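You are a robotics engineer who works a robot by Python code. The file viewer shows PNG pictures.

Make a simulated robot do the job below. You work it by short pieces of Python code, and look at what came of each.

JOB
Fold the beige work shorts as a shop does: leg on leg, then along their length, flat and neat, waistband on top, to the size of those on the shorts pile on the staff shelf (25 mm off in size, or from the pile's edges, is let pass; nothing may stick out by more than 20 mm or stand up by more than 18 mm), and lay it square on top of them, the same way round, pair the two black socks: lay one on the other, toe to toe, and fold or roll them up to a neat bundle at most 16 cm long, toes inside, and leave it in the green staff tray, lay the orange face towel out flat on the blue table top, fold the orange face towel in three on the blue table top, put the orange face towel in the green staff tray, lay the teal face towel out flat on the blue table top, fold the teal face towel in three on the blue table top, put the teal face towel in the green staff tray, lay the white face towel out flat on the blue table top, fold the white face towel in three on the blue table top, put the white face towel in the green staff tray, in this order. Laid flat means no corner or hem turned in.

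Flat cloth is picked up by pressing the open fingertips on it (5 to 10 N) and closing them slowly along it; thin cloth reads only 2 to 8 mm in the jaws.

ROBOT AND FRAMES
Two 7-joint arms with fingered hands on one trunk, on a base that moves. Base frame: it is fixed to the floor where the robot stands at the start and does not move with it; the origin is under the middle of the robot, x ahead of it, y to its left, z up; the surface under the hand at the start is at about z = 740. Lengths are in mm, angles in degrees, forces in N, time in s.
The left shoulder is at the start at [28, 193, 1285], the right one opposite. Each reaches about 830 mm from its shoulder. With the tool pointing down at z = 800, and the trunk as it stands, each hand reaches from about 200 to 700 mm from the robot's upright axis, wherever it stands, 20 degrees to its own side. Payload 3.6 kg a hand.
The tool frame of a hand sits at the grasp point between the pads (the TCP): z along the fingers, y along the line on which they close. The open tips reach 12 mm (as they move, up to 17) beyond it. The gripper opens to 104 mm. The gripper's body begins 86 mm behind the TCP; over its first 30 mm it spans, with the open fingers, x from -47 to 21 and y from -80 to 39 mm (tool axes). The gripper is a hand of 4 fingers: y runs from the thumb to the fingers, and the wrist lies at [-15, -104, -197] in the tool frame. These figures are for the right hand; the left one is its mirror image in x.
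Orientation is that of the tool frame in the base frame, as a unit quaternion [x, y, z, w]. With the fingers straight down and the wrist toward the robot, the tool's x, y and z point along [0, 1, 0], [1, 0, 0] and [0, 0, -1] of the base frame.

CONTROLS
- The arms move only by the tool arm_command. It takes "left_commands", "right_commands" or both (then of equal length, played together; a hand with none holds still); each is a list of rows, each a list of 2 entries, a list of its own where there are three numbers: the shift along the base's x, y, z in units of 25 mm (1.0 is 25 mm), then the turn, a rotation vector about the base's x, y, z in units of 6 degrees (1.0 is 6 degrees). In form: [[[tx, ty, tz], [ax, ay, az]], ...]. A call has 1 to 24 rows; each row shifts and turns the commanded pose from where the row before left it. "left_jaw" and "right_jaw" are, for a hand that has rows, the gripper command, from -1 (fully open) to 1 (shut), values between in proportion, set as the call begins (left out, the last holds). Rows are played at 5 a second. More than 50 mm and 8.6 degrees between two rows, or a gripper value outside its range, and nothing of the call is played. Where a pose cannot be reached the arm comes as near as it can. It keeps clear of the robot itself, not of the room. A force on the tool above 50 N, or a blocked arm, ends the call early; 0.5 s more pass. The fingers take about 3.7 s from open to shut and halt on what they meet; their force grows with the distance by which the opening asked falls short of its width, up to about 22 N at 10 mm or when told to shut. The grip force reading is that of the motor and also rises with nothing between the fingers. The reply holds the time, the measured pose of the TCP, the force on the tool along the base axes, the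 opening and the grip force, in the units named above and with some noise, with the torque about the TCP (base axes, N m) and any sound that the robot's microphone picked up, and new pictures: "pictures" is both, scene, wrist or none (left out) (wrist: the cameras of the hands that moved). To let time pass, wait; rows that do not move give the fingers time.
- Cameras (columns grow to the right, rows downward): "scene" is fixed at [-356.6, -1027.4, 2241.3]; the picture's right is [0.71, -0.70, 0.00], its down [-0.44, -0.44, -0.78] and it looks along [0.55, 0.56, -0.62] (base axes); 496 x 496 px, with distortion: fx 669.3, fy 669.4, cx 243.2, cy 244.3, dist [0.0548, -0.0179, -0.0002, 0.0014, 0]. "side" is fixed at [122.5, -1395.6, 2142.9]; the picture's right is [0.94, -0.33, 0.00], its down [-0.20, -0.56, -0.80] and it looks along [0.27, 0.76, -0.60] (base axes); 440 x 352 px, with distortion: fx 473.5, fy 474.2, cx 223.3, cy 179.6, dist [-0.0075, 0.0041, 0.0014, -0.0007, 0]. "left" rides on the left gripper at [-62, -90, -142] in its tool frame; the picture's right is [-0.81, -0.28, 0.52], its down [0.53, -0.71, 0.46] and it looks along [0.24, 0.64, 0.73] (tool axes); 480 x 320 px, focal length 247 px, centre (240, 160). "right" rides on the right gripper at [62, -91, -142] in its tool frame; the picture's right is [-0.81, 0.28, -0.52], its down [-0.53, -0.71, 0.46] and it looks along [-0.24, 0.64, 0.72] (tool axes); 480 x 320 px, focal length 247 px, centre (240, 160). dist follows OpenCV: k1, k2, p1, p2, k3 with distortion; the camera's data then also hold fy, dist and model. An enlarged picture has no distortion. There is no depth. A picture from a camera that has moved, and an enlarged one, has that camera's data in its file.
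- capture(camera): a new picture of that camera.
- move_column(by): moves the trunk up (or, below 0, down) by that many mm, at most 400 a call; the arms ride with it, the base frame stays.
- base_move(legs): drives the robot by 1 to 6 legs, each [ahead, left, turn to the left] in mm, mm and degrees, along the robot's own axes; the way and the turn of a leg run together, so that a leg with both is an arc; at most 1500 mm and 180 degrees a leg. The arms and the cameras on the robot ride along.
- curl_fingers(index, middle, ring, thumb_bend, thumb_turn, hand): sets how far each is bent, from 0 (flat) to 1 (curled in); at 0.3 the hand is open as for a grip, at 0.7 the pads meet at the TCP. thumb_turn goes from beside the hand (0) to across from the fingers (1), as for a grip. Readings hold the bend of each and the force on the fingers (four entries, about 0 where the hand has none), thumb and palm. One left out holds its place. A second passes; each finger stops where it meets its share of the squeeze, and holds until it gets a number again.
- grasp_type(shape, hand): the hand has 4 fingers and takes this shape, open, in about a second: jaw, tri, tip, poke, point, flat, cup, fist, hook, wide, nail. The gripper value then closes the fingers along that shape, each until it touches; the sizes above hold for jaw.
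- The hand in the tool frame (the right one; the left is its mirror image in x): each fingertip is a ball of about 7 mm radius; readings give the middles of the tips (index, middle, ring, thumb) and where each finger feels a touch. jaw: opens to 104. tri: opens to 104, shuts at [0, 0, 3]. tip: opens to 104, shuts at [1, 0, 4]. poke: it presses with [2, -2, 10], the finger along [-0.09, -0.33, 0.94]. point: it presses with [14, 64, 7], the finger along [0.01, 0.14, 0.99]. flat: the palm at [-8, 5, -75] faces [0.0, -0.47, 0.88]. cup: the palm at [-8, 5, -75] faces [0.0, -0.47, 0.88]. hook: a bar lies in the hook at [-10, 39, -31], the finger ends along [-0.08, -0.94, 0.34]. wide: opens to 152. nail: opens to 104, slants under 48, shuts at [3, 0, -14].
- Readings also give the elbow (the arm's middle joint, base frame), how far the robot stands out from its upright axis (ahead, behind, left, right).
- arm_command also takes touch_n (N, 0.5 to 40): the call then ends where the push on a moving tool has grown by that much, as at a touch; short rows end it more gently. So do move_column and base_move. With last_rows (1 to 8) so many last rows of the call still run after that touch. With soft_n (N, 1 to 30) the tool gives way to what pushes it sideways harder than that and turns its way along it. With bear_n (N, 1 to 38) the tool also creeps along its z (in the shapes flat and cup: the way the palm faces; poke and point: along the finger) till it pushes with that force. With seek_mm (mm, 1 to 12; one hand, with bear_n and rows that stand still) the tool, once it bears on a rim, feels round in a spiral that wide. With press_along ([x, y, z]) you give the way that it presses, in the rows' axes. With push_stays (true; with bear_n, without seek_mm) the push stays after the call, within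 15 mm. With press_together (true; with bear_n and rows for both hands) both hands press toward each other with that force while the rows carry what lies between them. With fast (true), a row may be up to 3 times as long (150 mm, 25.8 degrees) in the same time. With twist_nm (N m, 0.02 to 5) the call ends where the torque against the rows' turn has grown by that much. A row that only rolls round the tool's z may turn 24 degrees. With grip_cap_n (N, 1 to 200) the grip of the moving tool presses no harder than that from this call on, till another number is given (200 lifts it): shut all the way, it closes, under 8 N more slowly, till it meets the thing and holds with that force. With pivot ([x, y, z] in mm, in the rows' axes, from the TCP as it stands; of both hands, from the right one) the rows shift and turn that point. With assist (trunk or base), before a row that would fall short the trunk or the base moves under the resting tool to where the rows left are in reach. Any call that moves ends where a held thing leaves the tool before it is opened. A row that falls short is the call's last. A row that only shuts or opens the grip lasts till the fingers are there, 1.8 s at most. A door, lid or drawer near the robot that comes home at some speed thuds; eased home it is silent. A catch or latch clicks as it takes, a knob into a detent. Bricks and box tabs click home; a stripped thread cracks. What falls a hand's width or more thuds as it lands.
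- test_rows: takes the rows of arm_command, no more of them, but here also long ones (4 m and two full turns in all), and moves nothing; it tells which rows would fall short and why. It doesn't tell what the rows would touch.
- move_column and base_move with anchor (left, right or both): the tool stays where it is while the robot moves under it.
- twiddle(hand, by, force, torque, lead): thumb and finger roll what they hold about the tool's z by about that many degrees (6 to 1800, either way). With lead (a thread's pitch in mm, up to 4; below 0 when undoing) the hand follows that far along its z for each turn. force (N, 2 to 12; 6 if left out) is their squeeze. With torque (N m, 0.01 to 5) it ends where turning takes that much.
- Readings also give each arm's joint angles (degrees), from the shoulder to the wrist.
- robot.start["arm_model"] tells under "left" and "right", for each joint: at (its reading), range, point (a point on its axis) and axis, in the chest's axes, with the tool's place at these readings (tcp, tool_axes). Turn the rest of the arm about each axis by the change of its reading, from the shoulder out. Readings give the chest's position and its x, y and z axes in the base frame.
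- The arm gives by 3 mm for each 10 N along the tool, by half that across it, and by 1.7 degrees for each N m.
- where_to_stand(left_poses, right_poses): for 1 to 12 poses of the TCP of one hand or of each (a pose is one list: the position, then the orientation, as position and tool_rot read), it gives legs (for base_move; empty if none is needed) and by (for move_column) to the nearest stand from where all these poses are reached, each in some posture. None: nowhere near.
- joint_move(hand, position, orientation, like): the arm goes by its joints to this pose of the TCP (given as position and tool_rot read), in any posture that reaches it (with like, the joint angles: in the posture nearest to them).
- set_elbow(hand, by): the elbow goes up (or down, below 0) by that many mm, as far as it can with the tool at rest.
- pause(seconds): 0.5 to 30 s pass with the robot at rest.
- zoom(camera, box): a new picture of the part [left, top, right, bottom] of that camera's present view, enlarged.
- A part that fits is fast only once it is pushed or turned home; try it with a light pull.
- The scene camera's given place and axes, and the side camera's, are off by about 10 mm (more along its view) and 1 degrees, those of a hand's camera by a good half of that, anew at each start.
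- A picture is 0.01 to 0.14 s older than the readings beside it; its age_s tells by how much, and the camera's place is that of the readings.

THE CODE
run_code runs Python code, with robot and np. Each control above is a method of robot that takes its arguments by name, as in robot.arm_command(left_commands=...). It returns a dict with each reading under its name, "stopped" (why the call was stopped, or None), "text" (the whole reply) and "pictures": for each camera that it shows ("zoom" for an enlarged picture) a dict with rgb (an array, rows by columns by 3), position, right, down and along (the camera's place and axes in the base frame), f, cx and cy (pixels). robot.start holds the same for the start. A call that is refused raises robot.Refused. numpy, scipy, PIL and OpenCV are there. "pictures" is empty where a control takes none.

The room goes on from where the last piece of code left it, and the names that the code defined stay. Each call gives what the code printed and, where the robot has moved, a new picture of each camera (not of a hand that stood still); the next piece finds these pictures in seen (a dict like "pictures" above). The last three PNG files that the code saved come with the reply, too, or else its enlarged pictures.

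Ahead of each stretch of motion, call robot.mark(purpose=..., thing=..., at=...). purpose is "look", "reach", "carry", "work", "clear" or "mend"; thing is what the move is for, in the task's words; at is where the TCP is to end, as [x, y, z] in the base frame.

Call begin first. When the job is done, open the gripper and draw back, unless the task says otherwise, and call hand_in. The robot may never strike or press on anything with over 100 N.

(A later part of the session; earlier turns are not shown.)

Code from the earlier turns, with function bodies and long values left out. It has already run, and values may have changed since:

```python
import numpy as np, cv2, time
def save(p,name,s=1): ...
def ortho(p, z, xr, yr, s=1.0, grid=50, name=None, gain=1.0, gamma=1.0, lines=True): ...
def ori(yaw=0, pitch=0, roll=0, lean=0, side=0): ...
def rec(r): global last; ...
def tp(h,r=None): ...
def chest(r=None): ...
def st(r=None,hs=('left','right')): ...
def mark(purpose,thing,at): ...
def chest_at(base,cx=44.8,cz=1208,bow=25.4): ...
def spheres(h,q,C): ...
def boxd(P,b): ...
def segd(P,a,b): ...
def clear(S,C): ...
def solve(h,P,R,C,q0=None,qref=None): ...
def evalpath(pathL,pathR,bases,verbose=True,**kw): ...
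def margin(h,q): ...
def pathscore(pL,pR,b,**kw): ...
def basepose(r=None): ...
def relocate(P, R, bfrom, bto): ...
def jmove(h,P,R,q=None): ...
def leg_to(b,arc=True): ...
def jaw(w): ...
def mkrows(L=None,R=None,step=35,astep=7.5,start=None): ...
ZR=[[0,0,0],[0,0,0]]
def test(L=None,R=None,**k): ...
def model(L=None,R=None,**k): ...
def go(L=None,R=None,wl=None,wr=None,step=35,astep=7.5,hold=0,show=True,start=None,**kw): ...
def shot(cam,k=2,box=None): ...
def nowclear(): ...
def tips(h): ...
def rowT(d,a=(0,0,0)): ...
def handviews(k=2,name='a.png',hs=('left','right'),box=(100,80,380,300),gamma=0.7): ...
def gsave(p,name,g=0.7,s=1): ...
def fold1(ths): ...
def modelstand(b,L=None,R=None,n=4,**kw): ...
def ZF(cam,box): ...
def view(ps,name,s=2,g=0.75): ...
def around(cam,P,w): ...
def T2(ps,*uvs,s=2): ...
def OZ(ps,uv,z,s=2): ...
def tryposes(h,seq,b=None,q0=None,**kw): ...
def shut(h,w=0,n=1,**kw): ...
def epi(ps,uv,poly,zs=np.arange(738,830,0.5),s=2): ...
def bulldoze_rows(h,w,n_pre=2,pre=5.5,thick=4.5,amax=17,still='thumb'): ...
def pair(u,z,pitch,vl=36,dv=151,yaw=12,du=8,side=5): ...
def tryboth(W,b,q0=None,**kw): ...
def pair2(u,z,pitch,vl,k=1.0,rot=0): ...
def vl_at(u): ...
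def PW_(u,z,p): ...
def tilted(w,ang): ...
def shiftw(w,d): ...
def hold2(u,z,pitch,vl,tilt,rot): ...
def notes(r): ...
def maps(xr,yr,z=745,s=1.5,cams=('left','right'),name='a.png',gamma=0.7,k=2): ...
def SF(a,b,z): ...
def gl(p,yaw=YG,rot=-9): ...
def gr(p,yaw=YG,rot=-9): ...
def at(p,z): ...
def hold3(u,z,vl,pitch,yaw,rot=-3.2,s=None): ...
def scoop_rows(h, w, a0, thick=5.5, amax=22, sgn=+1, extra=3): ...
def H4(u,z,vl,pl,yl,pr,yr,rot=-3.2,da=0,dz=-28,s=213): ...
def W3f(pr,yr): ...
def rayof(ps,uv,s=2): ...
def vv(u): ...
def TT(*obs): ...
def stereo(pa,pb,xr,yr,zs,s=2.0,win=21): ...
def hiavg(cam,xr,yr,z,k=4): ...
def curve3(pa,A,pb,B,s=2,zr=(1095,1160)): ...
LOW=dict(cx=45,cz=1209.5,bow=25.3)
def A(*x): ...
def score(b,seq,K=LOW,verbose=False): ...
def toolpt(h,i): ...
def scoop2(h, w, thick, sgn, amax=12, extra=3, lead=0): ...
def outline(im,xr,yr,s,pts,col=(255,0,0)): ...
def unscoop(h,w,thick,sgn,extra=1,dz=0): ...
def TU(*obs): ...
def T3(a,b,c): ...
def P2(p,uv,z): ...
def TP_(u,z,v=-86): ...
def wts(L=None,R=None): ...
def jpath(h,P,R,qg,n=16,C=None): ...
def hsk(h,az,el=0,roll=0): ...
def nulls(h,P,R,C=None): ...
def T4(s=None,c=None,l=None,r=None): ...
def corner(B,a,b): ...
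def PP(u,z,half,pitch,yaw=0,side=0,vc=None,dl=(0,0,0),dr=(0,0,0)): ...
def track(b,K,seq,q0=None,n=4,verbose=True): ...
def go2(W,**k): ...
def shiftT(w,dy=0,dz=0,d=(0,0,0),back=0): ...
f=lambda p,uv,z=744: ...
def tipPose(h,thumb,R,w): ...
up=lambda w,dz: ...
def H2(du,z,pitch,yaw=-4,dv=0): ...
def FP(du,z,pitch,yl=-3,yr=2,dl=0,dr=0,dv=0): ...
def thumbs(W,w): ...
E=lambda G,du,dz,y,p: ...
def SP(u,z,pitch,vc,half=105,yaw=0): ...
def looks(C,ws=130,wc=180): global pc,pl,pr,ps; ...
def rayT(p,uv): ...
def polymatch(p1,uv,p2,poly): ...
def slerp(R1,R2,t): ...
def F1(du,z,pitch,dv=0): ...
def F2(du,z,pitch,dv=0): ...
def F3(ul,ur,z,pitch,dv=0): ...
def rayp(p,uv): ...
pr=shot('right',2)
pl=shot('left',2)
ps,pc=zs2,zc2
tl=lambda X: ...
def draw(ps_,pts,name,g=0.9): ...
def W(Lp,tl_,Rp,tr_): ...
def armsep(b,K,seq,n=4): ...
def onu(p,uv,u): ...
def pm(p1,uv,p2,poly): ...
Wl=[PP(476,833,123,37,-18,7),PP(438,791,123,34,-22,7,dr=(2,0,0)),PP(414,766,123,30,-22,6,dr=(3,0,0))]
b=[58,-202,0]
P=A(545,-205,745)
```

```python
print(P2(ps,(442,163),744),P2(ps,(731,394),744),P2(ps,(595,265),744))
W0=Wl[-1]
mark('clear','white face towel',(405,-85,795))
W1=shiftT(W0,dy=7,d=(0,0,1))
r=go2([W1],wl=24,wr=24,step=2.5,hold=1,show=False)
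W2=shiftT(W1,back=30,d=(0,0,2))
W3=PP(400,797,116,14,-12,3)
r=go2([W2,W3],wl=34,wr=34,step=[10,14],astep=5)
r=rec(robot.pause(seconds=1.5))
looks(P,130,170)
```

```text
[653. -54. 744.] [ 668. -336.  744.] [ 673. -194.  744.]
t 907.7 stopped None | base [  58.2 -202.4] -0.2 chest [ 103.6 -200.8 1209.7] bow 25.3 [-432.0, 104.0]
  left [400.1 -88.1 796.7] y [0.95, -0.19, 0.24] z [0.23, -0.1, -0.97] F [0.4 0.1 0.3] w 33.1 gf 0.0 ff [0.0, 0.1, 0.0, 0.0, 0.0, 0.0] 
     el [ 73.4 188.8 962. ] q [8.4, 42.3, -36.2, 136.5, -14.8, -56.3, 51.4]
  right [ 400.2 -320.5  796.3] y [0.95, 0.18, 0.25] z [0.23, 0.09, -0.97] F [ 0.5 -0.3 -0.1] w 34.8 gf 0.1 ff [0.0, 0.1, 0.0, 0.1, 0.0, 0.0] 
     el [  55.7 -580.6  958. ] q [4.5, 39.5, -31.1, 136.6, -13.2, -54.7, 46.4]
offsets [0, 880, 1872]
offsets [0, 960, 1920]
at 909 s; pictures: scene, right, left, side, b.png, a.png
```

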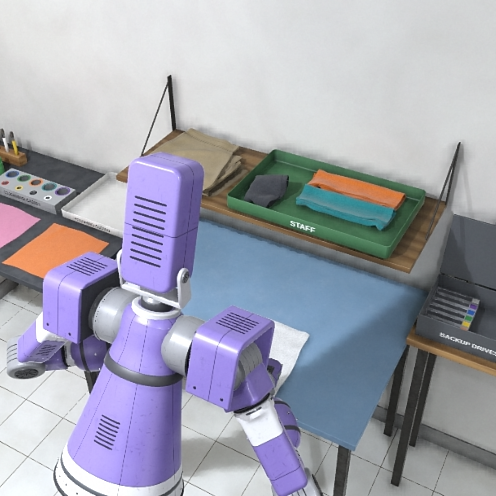

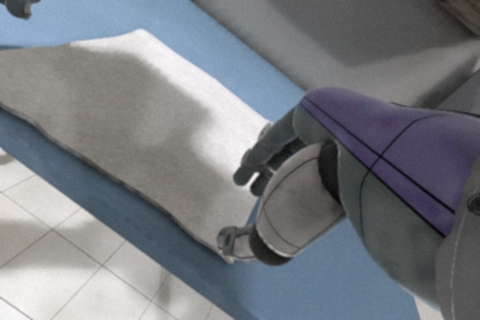

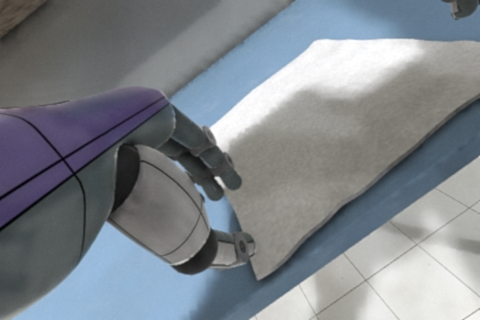

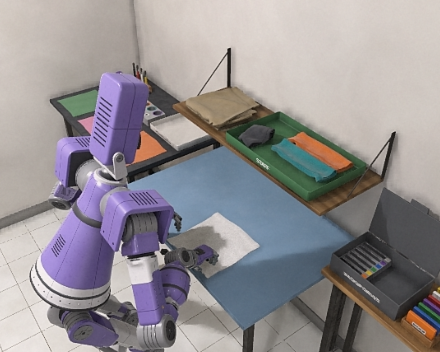

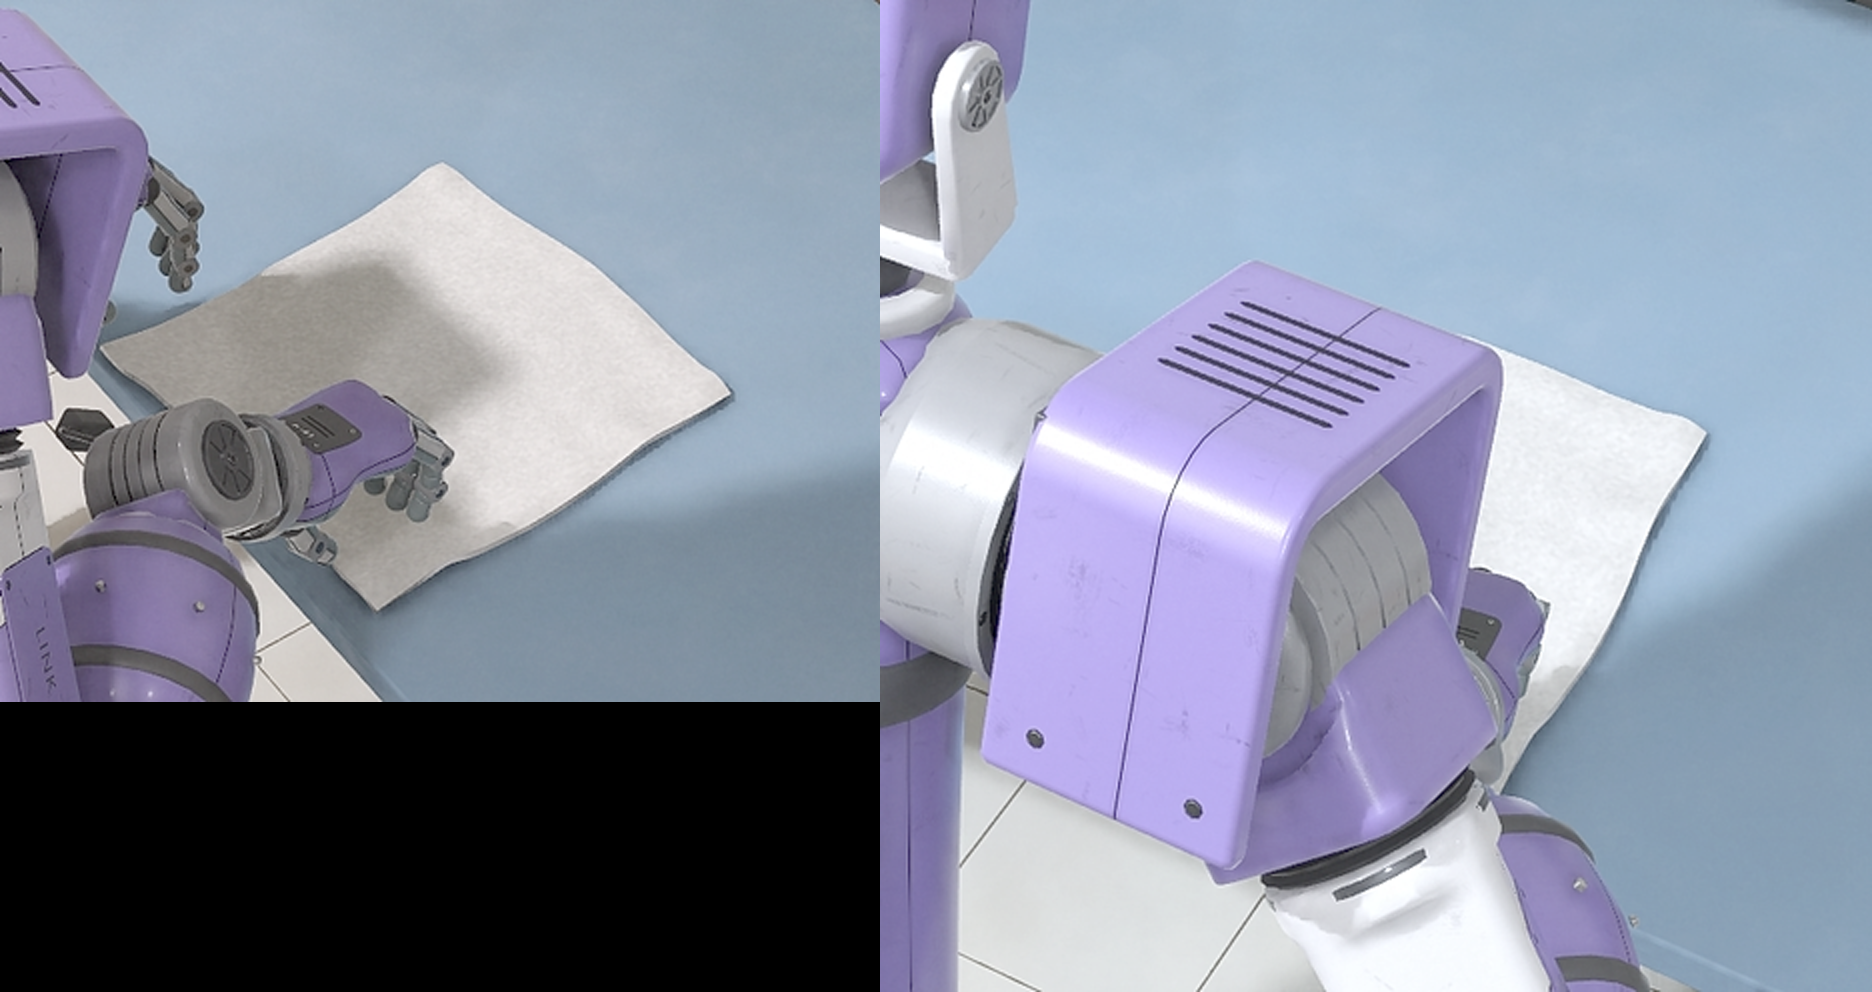

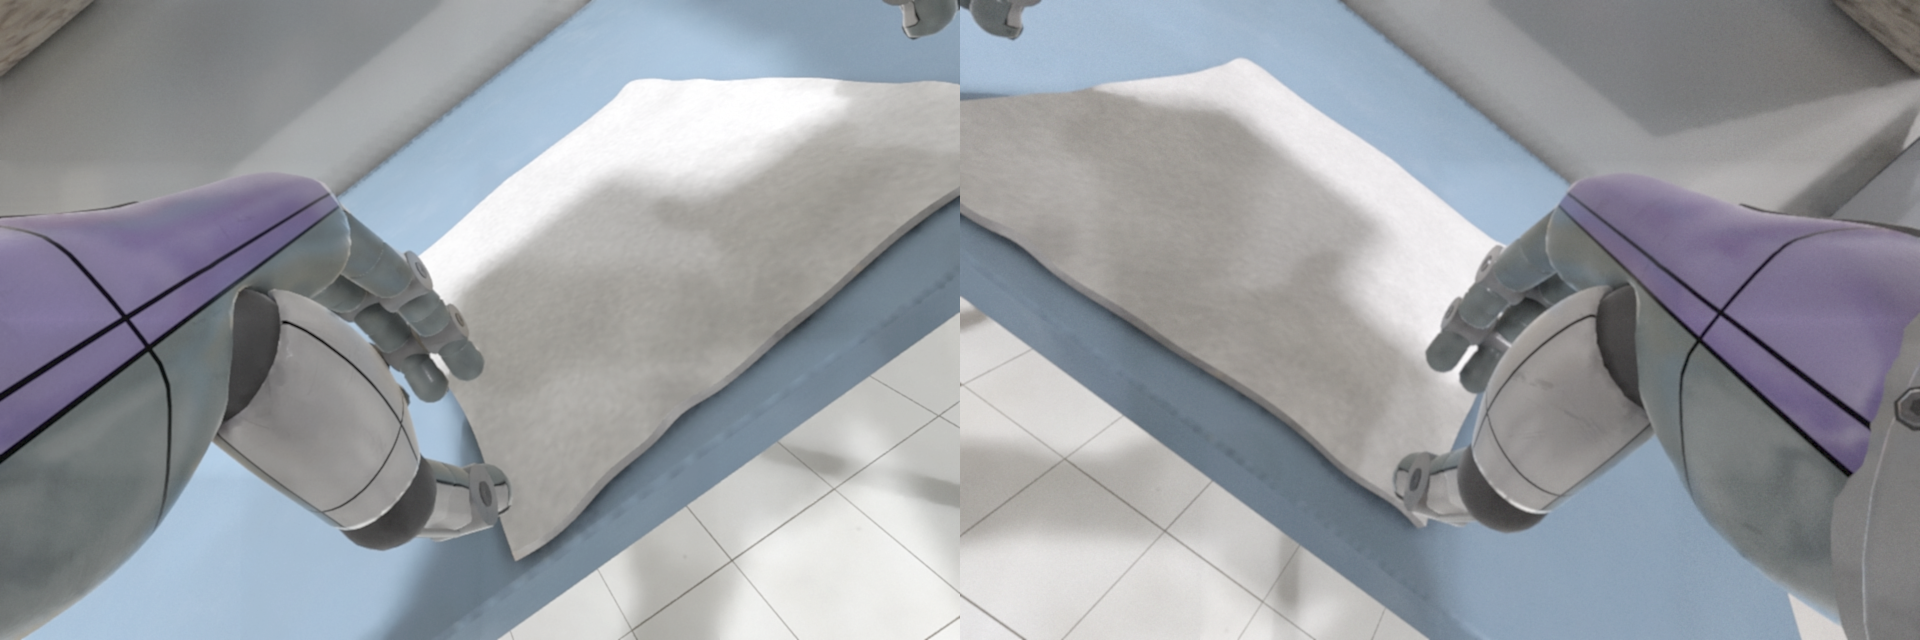

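```python
print('side',[P2(ps,uv,744).tolist()[:2] for uv in [(103,346),(376,607),(731,394),(442,163),(595,265),(250,280),(560,508),(135,380)]])
print('L near',[f(pl,uv).tolist()[:2] for uv in [(517,558),(548,538),(575,515),(600,490),(680,412),(780,337),(870,262),(950,196)]])
print('L side',[f(pl,uv).tolist()[:2] for uv in [(500,515),(485,450),(465,415),(448,380)]])
print('R near',[f(pr,(uv[0]-960,uv[1])).tolist()[:2] for uv in [(1420,525),(1390,497),(1345,467),(1310,432),(1260,397),(1150,330),(1050,268),(965,210)]])
print('R side',[f(pr,(uv[0]-960,uv[1])).tolist()[:2] for uv in [(1452,450),(1468,415),(1480,395)]])
print(T4(s=(103,346),l=(517,558)),T4(s=(376,607),r=(460,525)))
save(np.hstack([ortho(ps,744,(350,700),(-370,-20),2,50),ortho(pl,744,(350,700),(-230,-20),2,50),ortho(pr,744,(350,700),(-370,-190),2,50)]),'a.png')
```

```text
side [[380.0, -68.0], [395.0, -345.0], [668.0, -336.0], [653.0, -54.0], [673.0, -194.0], [487.0, -73.0], [526.0, -348.0], [381.0, -106.0]]
L near [[384.2, -67.6], [383.3, -81.9], [384.5, -95.3], [386.8, -108.5], [393.8, -151.6], [394.5, -199.9], [397.9, -245.9], [400.7, -286.8]]
L side [[404.6, -68.1], [439.3, -73.9], [467.8, -71.9], [501.1, -71.2]]
R near [[391.3, -342.9], [393.4, -326.5], [392.0, -304.4], [395.4, -284.6], [394.4, -260.2], [388.8, -211.6], [384.3, -170.0], [382.5, -134.3]]
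R side [[435.9, -343.1], [463.4, -343.7], [483.2, -345.7]]
(array([381.1, -68.8, 745.9]), array([1.6, 1.6])) (array([ 394.6, -343.7,  741.5]), array([1.2, 1.2]))
at 909 s; pictures: a.png
```

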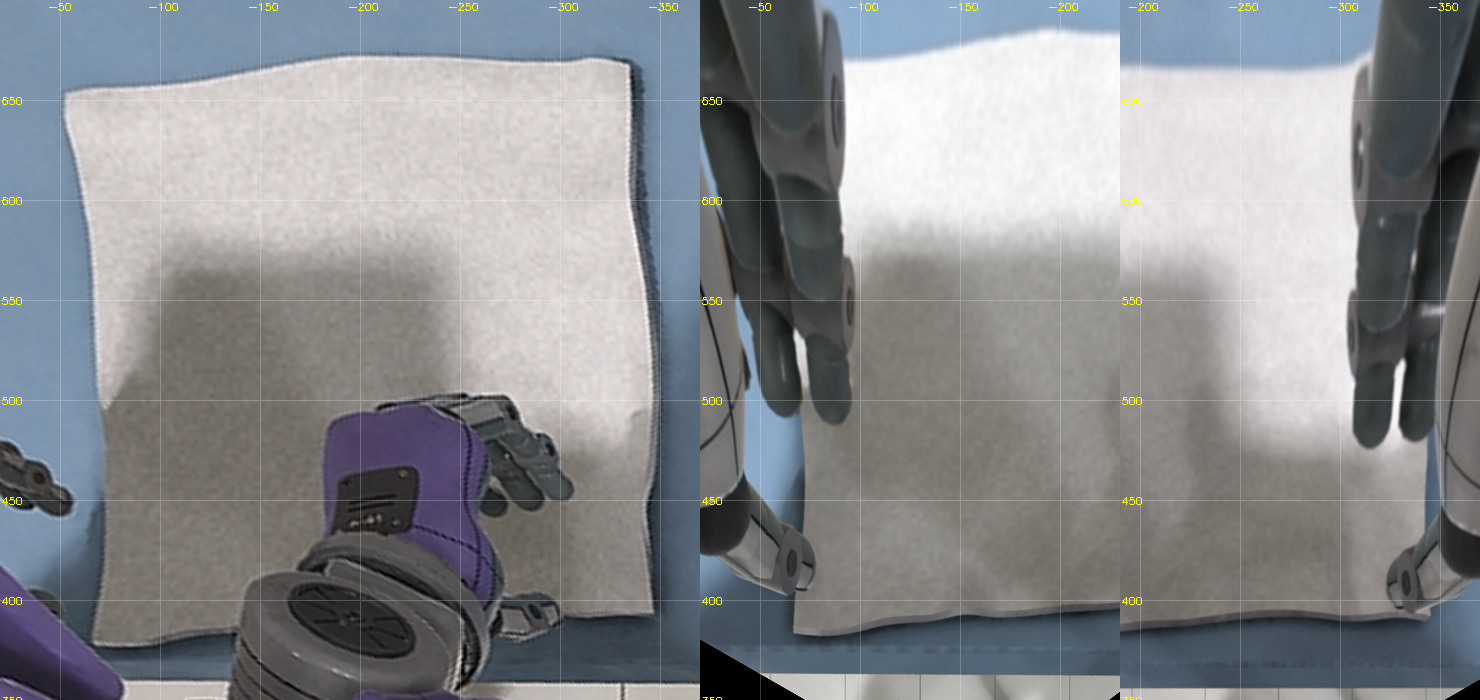

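```python
RL=ori(1.5,pitch=2.5); RR=ori(2.5,pitch=2.5)
GL=tipPose('left',(371.5,-93,750),RL,34); GR=tipPose('right',(380.5,-319.5,750),RR,34)
print(GL[0],GR[0]); print(score(b,[(GL,GR)],LOW,True))
mark('reach','white face towel',GL[0])
r=go2([(up(GL,16),up(GR,16)),(up(GL,3),up(GR,3))],step=[14,7],astep=5,show=False)
r=rec(robot.arm_command(left_commands=[ZR]*5,right_commands=[ZR]*5,bear_n=5)); st()
print(np.round(tips('left'),1),np.round(tips('right'),1))
zl=around('left',tp('left')[0],170); zr=around('right',tp('right')[0],170); view([zl,zr],'a.png',2,0.7)
```

```text
[395.9 -92.4 753.4] [ 404.9 -318.4  753.4]
l e0 [19, 35, -45, 129, -15, -76, 58] ('table', 7, 79) b84 | r e0 [20, 38, -45, 129, -10, -73, 56] ('table', 7, 79) b96 | arms 52
{'e': 0, 'env': 79, 'body': 84, 'jm': 15, 'arms': 52}
t 912.4 stopped None | base [  58.2 -202.4] -0.2 chest [ 103.1 -200.9 1209.4] bow 25.2 [-432.0, 104.0]
  left [396.6 -92.2 752.9] y [1.0, 0.03, 0.05] z [0.05, -0.0, -1.0] F [-0.3  0.5  4.3] w 34.0 gf 0.1 ff [0.0, 0.0, 0.0, 0.0, 0.0, 0.0] 
     el [ 85.3 131.8 923. ] q [13.2, 29.9, -38.9, 129.2, -16.1, -74.0, 51.8]
  right [ 405.2 -318.1  752.7] y [1.0, 0.05, 0.05] z [0.05, 0.01, -1.0] F [-0.5 -1.6  6.1] w 33.1 gf 0.1 ff [0.1, 0.0, 0.0, 0.1, 4.3, 0.0] 
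     el [  79.2 -534.5  924. ] q [11.6, 29.8, -33.7, 128.7, -10.8, -69.6, 44.2]
[[420.5 -97.1 749.6]
 [420.3 -81.  749.9]
 [420.4 -63.4 753.6]
 [372.1 -92.6 748.8]] [[ 428.  -311.2  749.2]
 [ 430.  -328.3  749.3]
 [ 432.1 -345.2  754. ]
 [ 380.5 -319.8  748. ]]
offsets [0, 960, 1920]
at 912 s; pictures: scene, right, left, side, a.png
```

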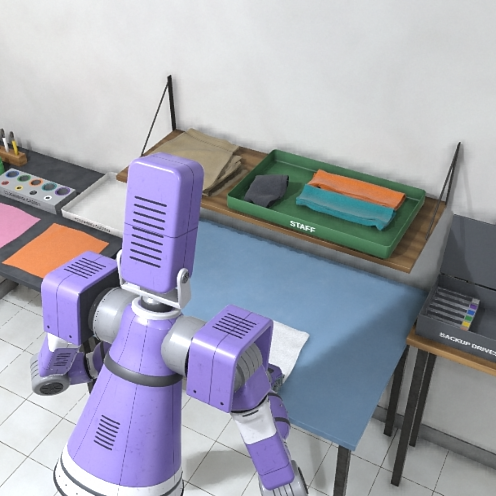

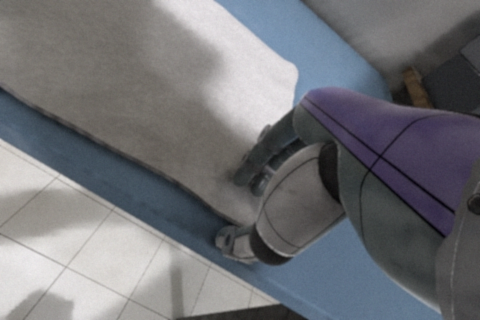

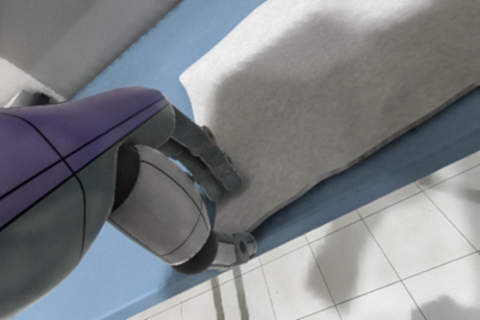

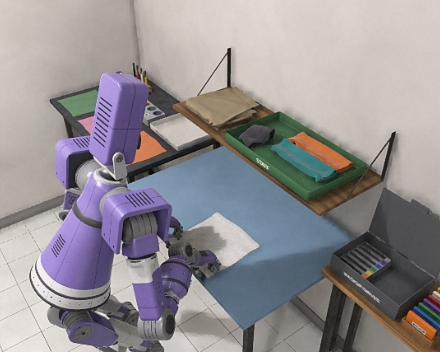

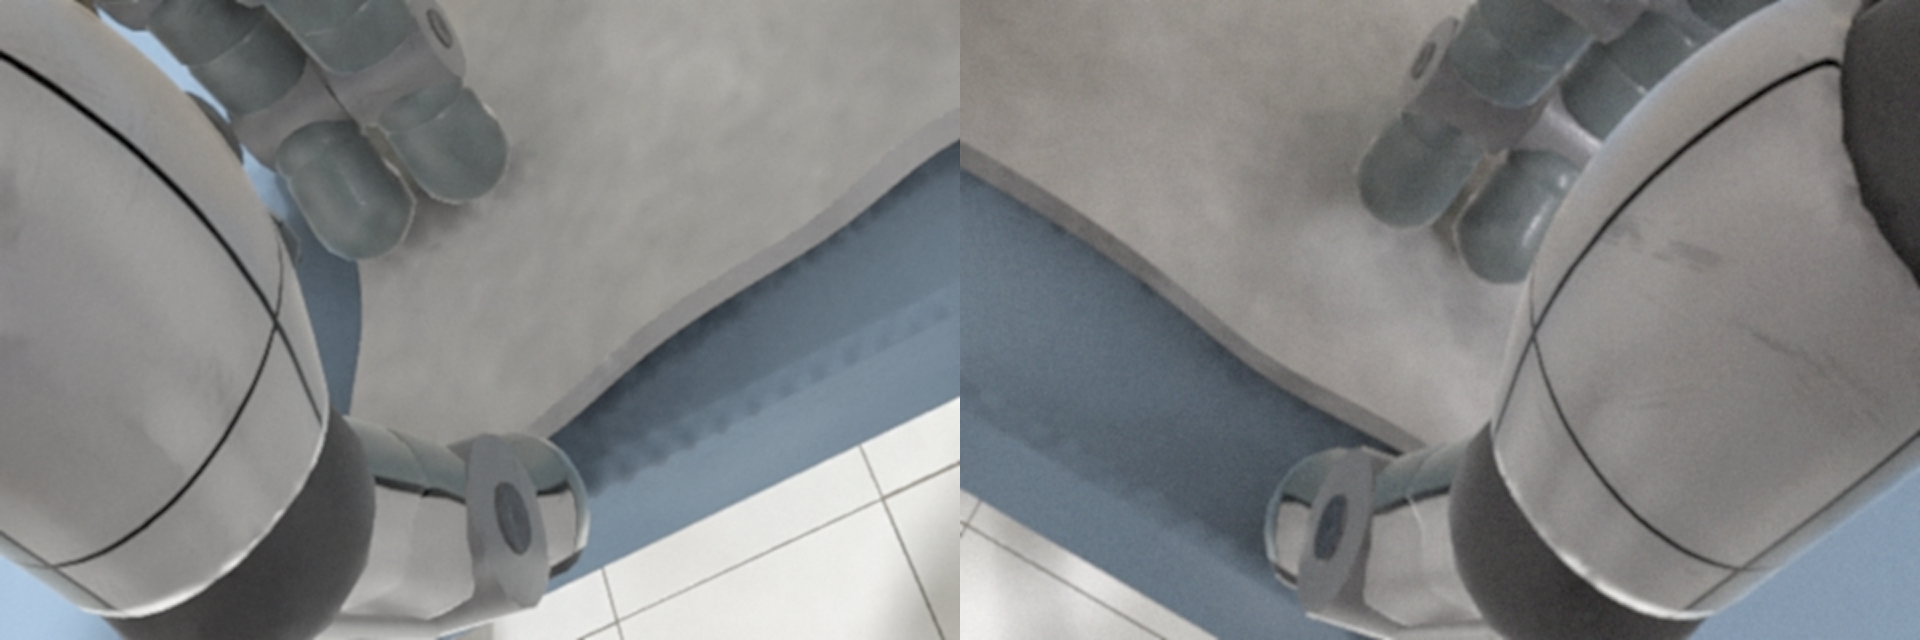

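```python
r=rec(robot.arm_command(left_commands=scoop2('left',34,1.8,+1,amax=7.5),right_commands=scoop2('right',34,1.8,+1,amax=7.5),left_jaw=1,right_jaw=1,bear_n=5))
P0={h:tp(h)[0] for h in ('left','right')}; print(P0)
ax=A(np.cos(np.radians(2.3)),np.sin(np.radians(2.3)),0)
def F1(du,z,pitch,out=0): return tuple((np.r_[(P0[h]+du*ax+A(0,s*out,0))[:2],z],ori(2,pitch=pitch)) for h,s in (('left',1),('right',-1)))
mark('work','white face towel',F1(123,766,-42)[0][0])
r=go2([F1(6,768,7),F1(24,787,2)],step=[8,13])
zl=around('left',tp('left')[0],200); zr=around('right',tp('right')[0],200); view([zl,zr],'a.png',2,0.7)
```

```text
{'left': array([413.1, -91.6, 754.2]), 'right': array([ 422.1, -317. ,  753.2])}
t 917.0 stopped None | base [  58.2 -202.4] -0.2 chest [ 103.5 -200.8 1209.4] bow 25.3 [-432.0, 104.0]
  left [436.6 -89.6 785.3] y [1.0, 0.03, 0.03] z [0.03, 0.0, -1.0] F [ 0.  -0.2 -0.2] w 0.0 gf 21.8 ff [0.1, 0.0, 0.0, 0.0, 0.0, 0.0] 
     el [125.4 119.6 915. ] q [21.3, 27.4, -35.8, 129.5, -8.3, -81.6, 46.2]
  right [ 445.8 -316.8  784.9] y [1.0, 0.03, 0.03] z [0.03, 0.0, -1.0] F [ 0.   0.  -0.3] w 0.0 gf 21.9 ff [0.0, 0.0, 0.1, 0.0, 0.0, 0.0] 
     el [ 122.2 -520.5  914. ] q [20.4, 26.7, -31.8, 128.6, -4.4, -78.1, 39.7]
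offsets [0, 960, 1920]
at 917 s; pictures: scene, right, left, side, a.png
```

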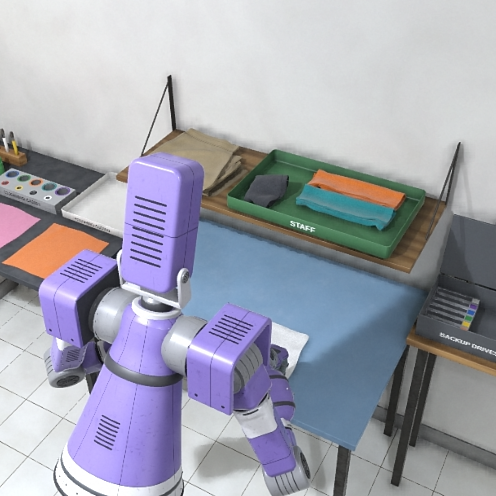

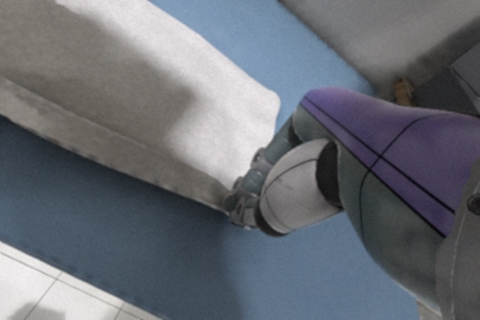

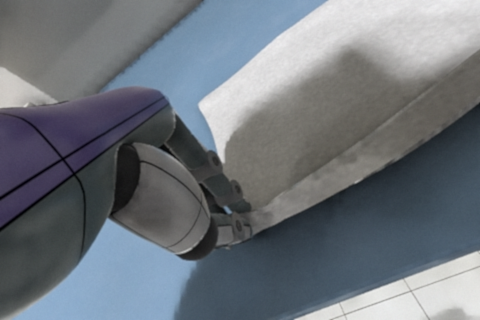

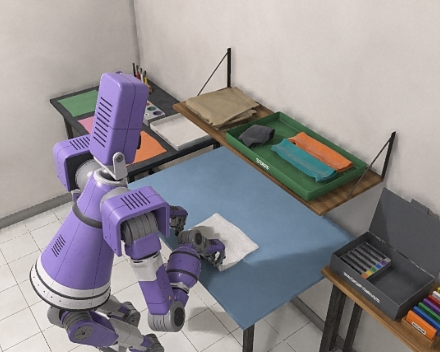

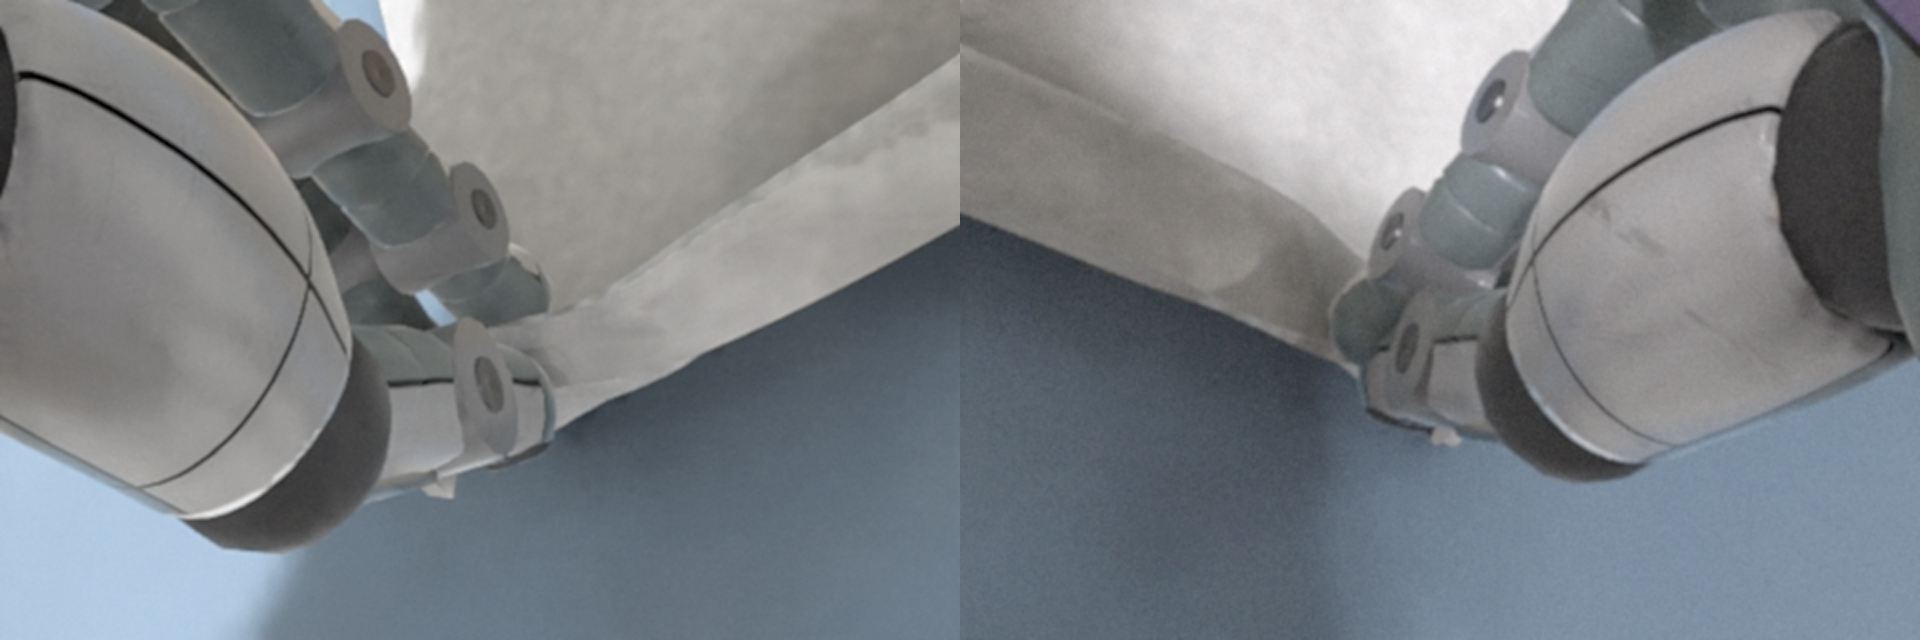

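```python
zs2=around('side',A(450,-300,770),50); pl=shot('left',2); pr=shot('right',2)
zl2=around('left',A(445,-200,770),200); zr2=around('right',A(440,-200,770),200)
view([zs2,around('side',A(450,-130,770),60)],'b.png',2,0.7); view([zl2,zr2],'a.png',2,0.6); view([pl,pr],'c.png',1,0.6)
```

```text
offsets [0, 880, 1760]
offsets [0, 960, 1920]
offsets [0, 960, 1920]
at 917 s; pictures: b.png, a.png, c.png
```

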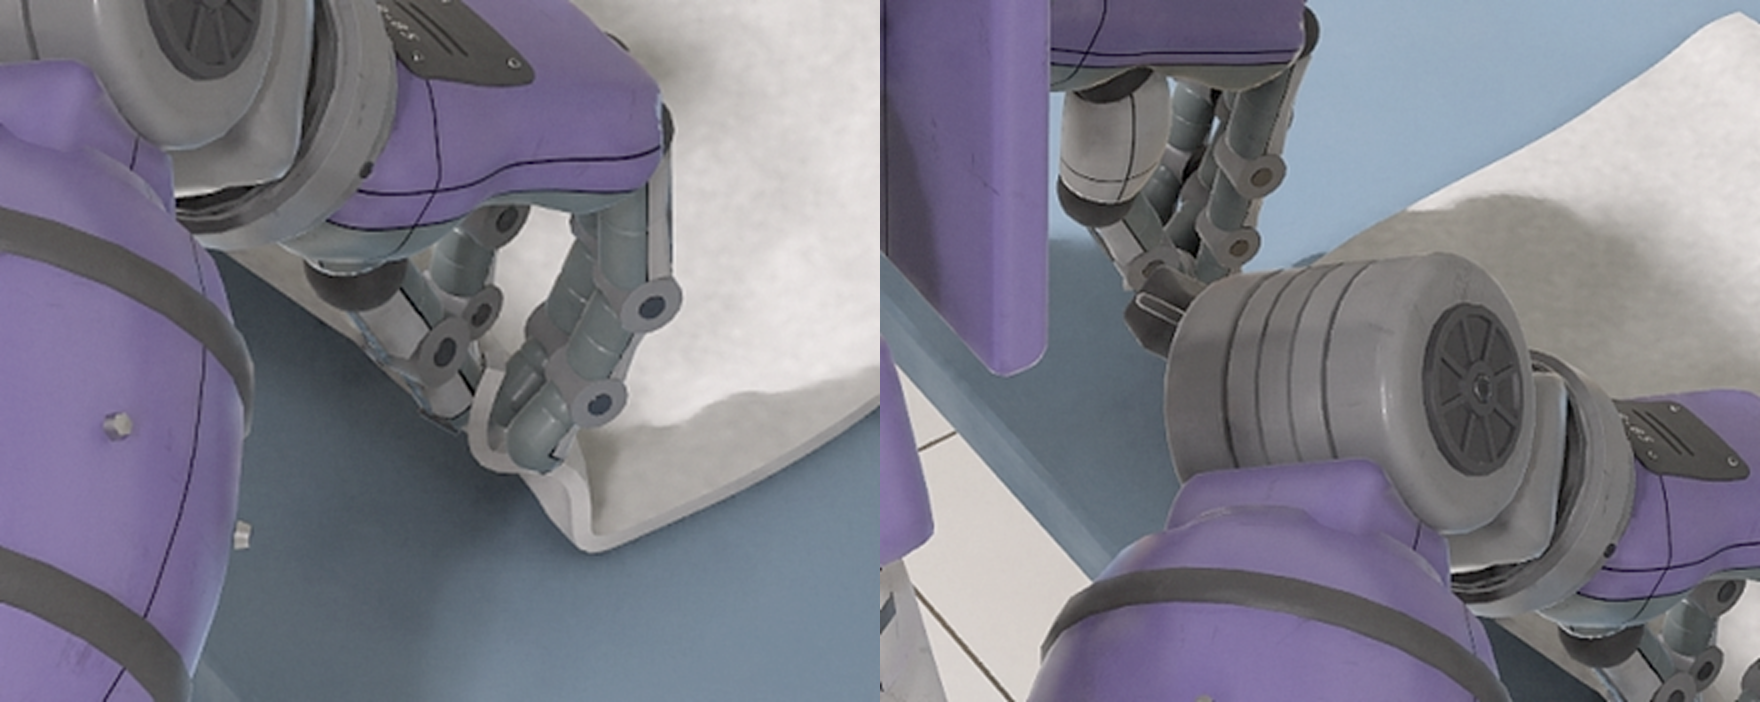

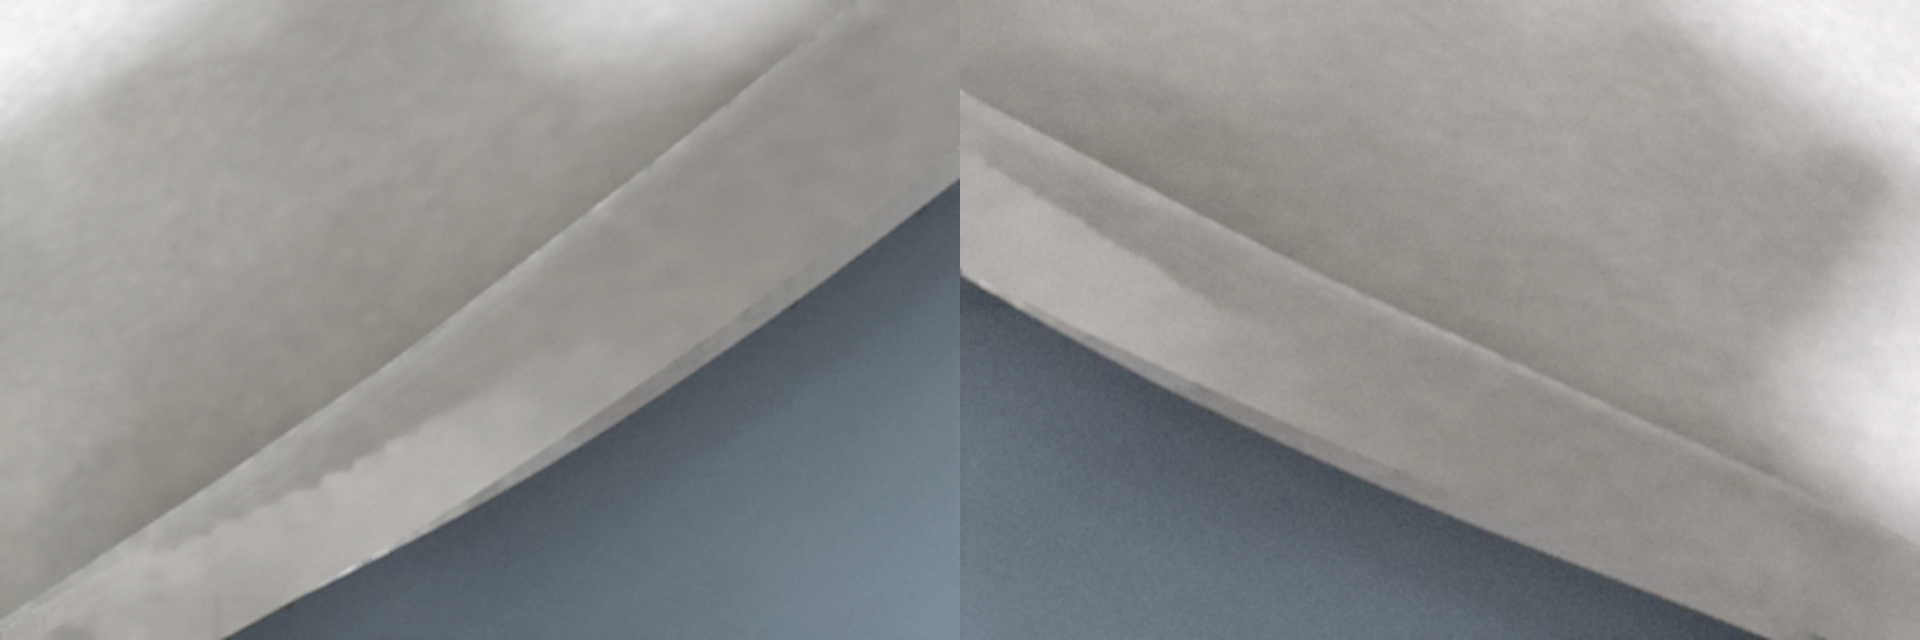

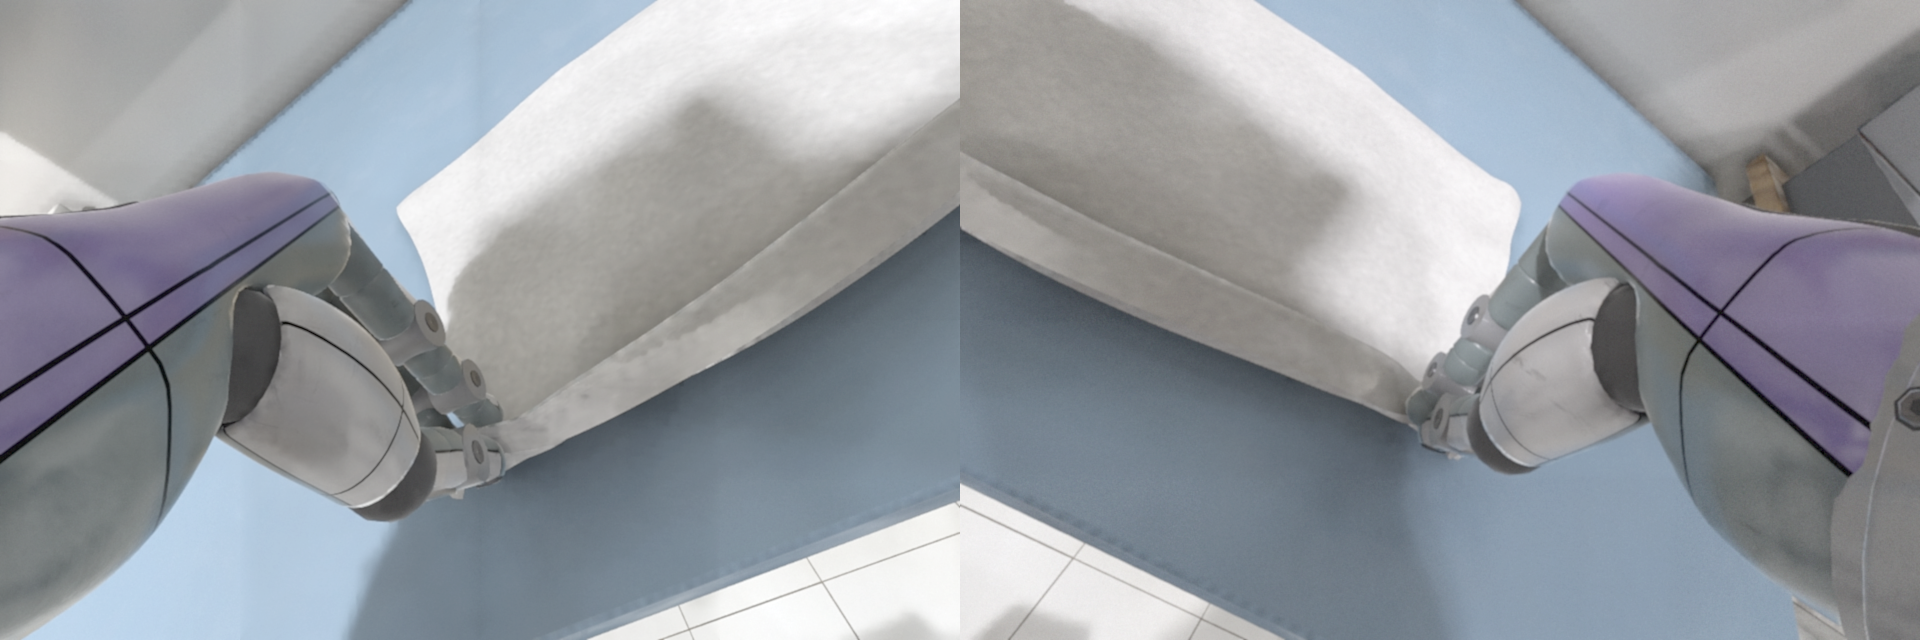

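```python
Wf=[F1(52,798,-10,1),F1(86,791,-26,2),F1(122,767,-42,3)]
print(score(b,Wf,LOW,True))
r=go2(Wf,step=16,astep=6)
P=A(540,-205,760); looks(P,120,170)
```

```text
l e0 [41, 32, -42, 122, 14, -92, 52] ('table', 7, 129) b153 | r e0 [43, 33, -43, 121, 17, -89, 49] ('table', 7, 129) b161 | arms 52
l e0 [53, 26, -40, 103, 31, -98, 44] ('table', 7, 122) b184 | r e0 [55, 26, -42, 101, 32, -97, 40] ('table', 7, 122) b185 | arms 54
l e0 [63, 15, -37, 72, 35, -101, 31] ('table', 7, 89) b165 | r e0 [65, 14, -38, 69, 35, -100, 26] ('shelf', 5, 83) b160 | arms 56
{'e': 0, 'env': 83, 'body': 153, 'jm': 14, 'arms': 52}
t 919.1 stopped None | base [  58.2 -202.4] -0.2 chest [ 103.7 -200.6 1209.5] bow 25.3 [-432.0, 104.0]
  left [534.8 -83.6 766.5] y [0.74, 0.02, -0.67] z [-0.67, -0.02, -0.74] F [-0.7 -1.3 -0.9] w 0.0 gf 21.6 ff [0.0, 0.1, 0.0, 0.1, 0.1, 0.0] 
     el [321.   40.9 964. ] q [60.6, 11.8, -30.3, 72.4, 28.6, -103.4, 26.7]
  right [ 544.8 -314.8  766.8] y [0.74, 0.03, -0.67] z [-0.67, -0.02, -0.74] F [-0.6 -1.1 -1.7] w 0.0 gf 22.2 ff [0.0, 0.0, 0.0, 0.1, 0.0, 0.1] 
     el [ 333.4 -441.8  975. ] q [63.9, 11.8, -33.9, 68.5, 31.1, -101.3, 24.1]
offsets [0, 880, 1872]
offsets [0, 960, 1920]
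at 919 s; pictures: scene, right, left, side, b.png, a.png
```

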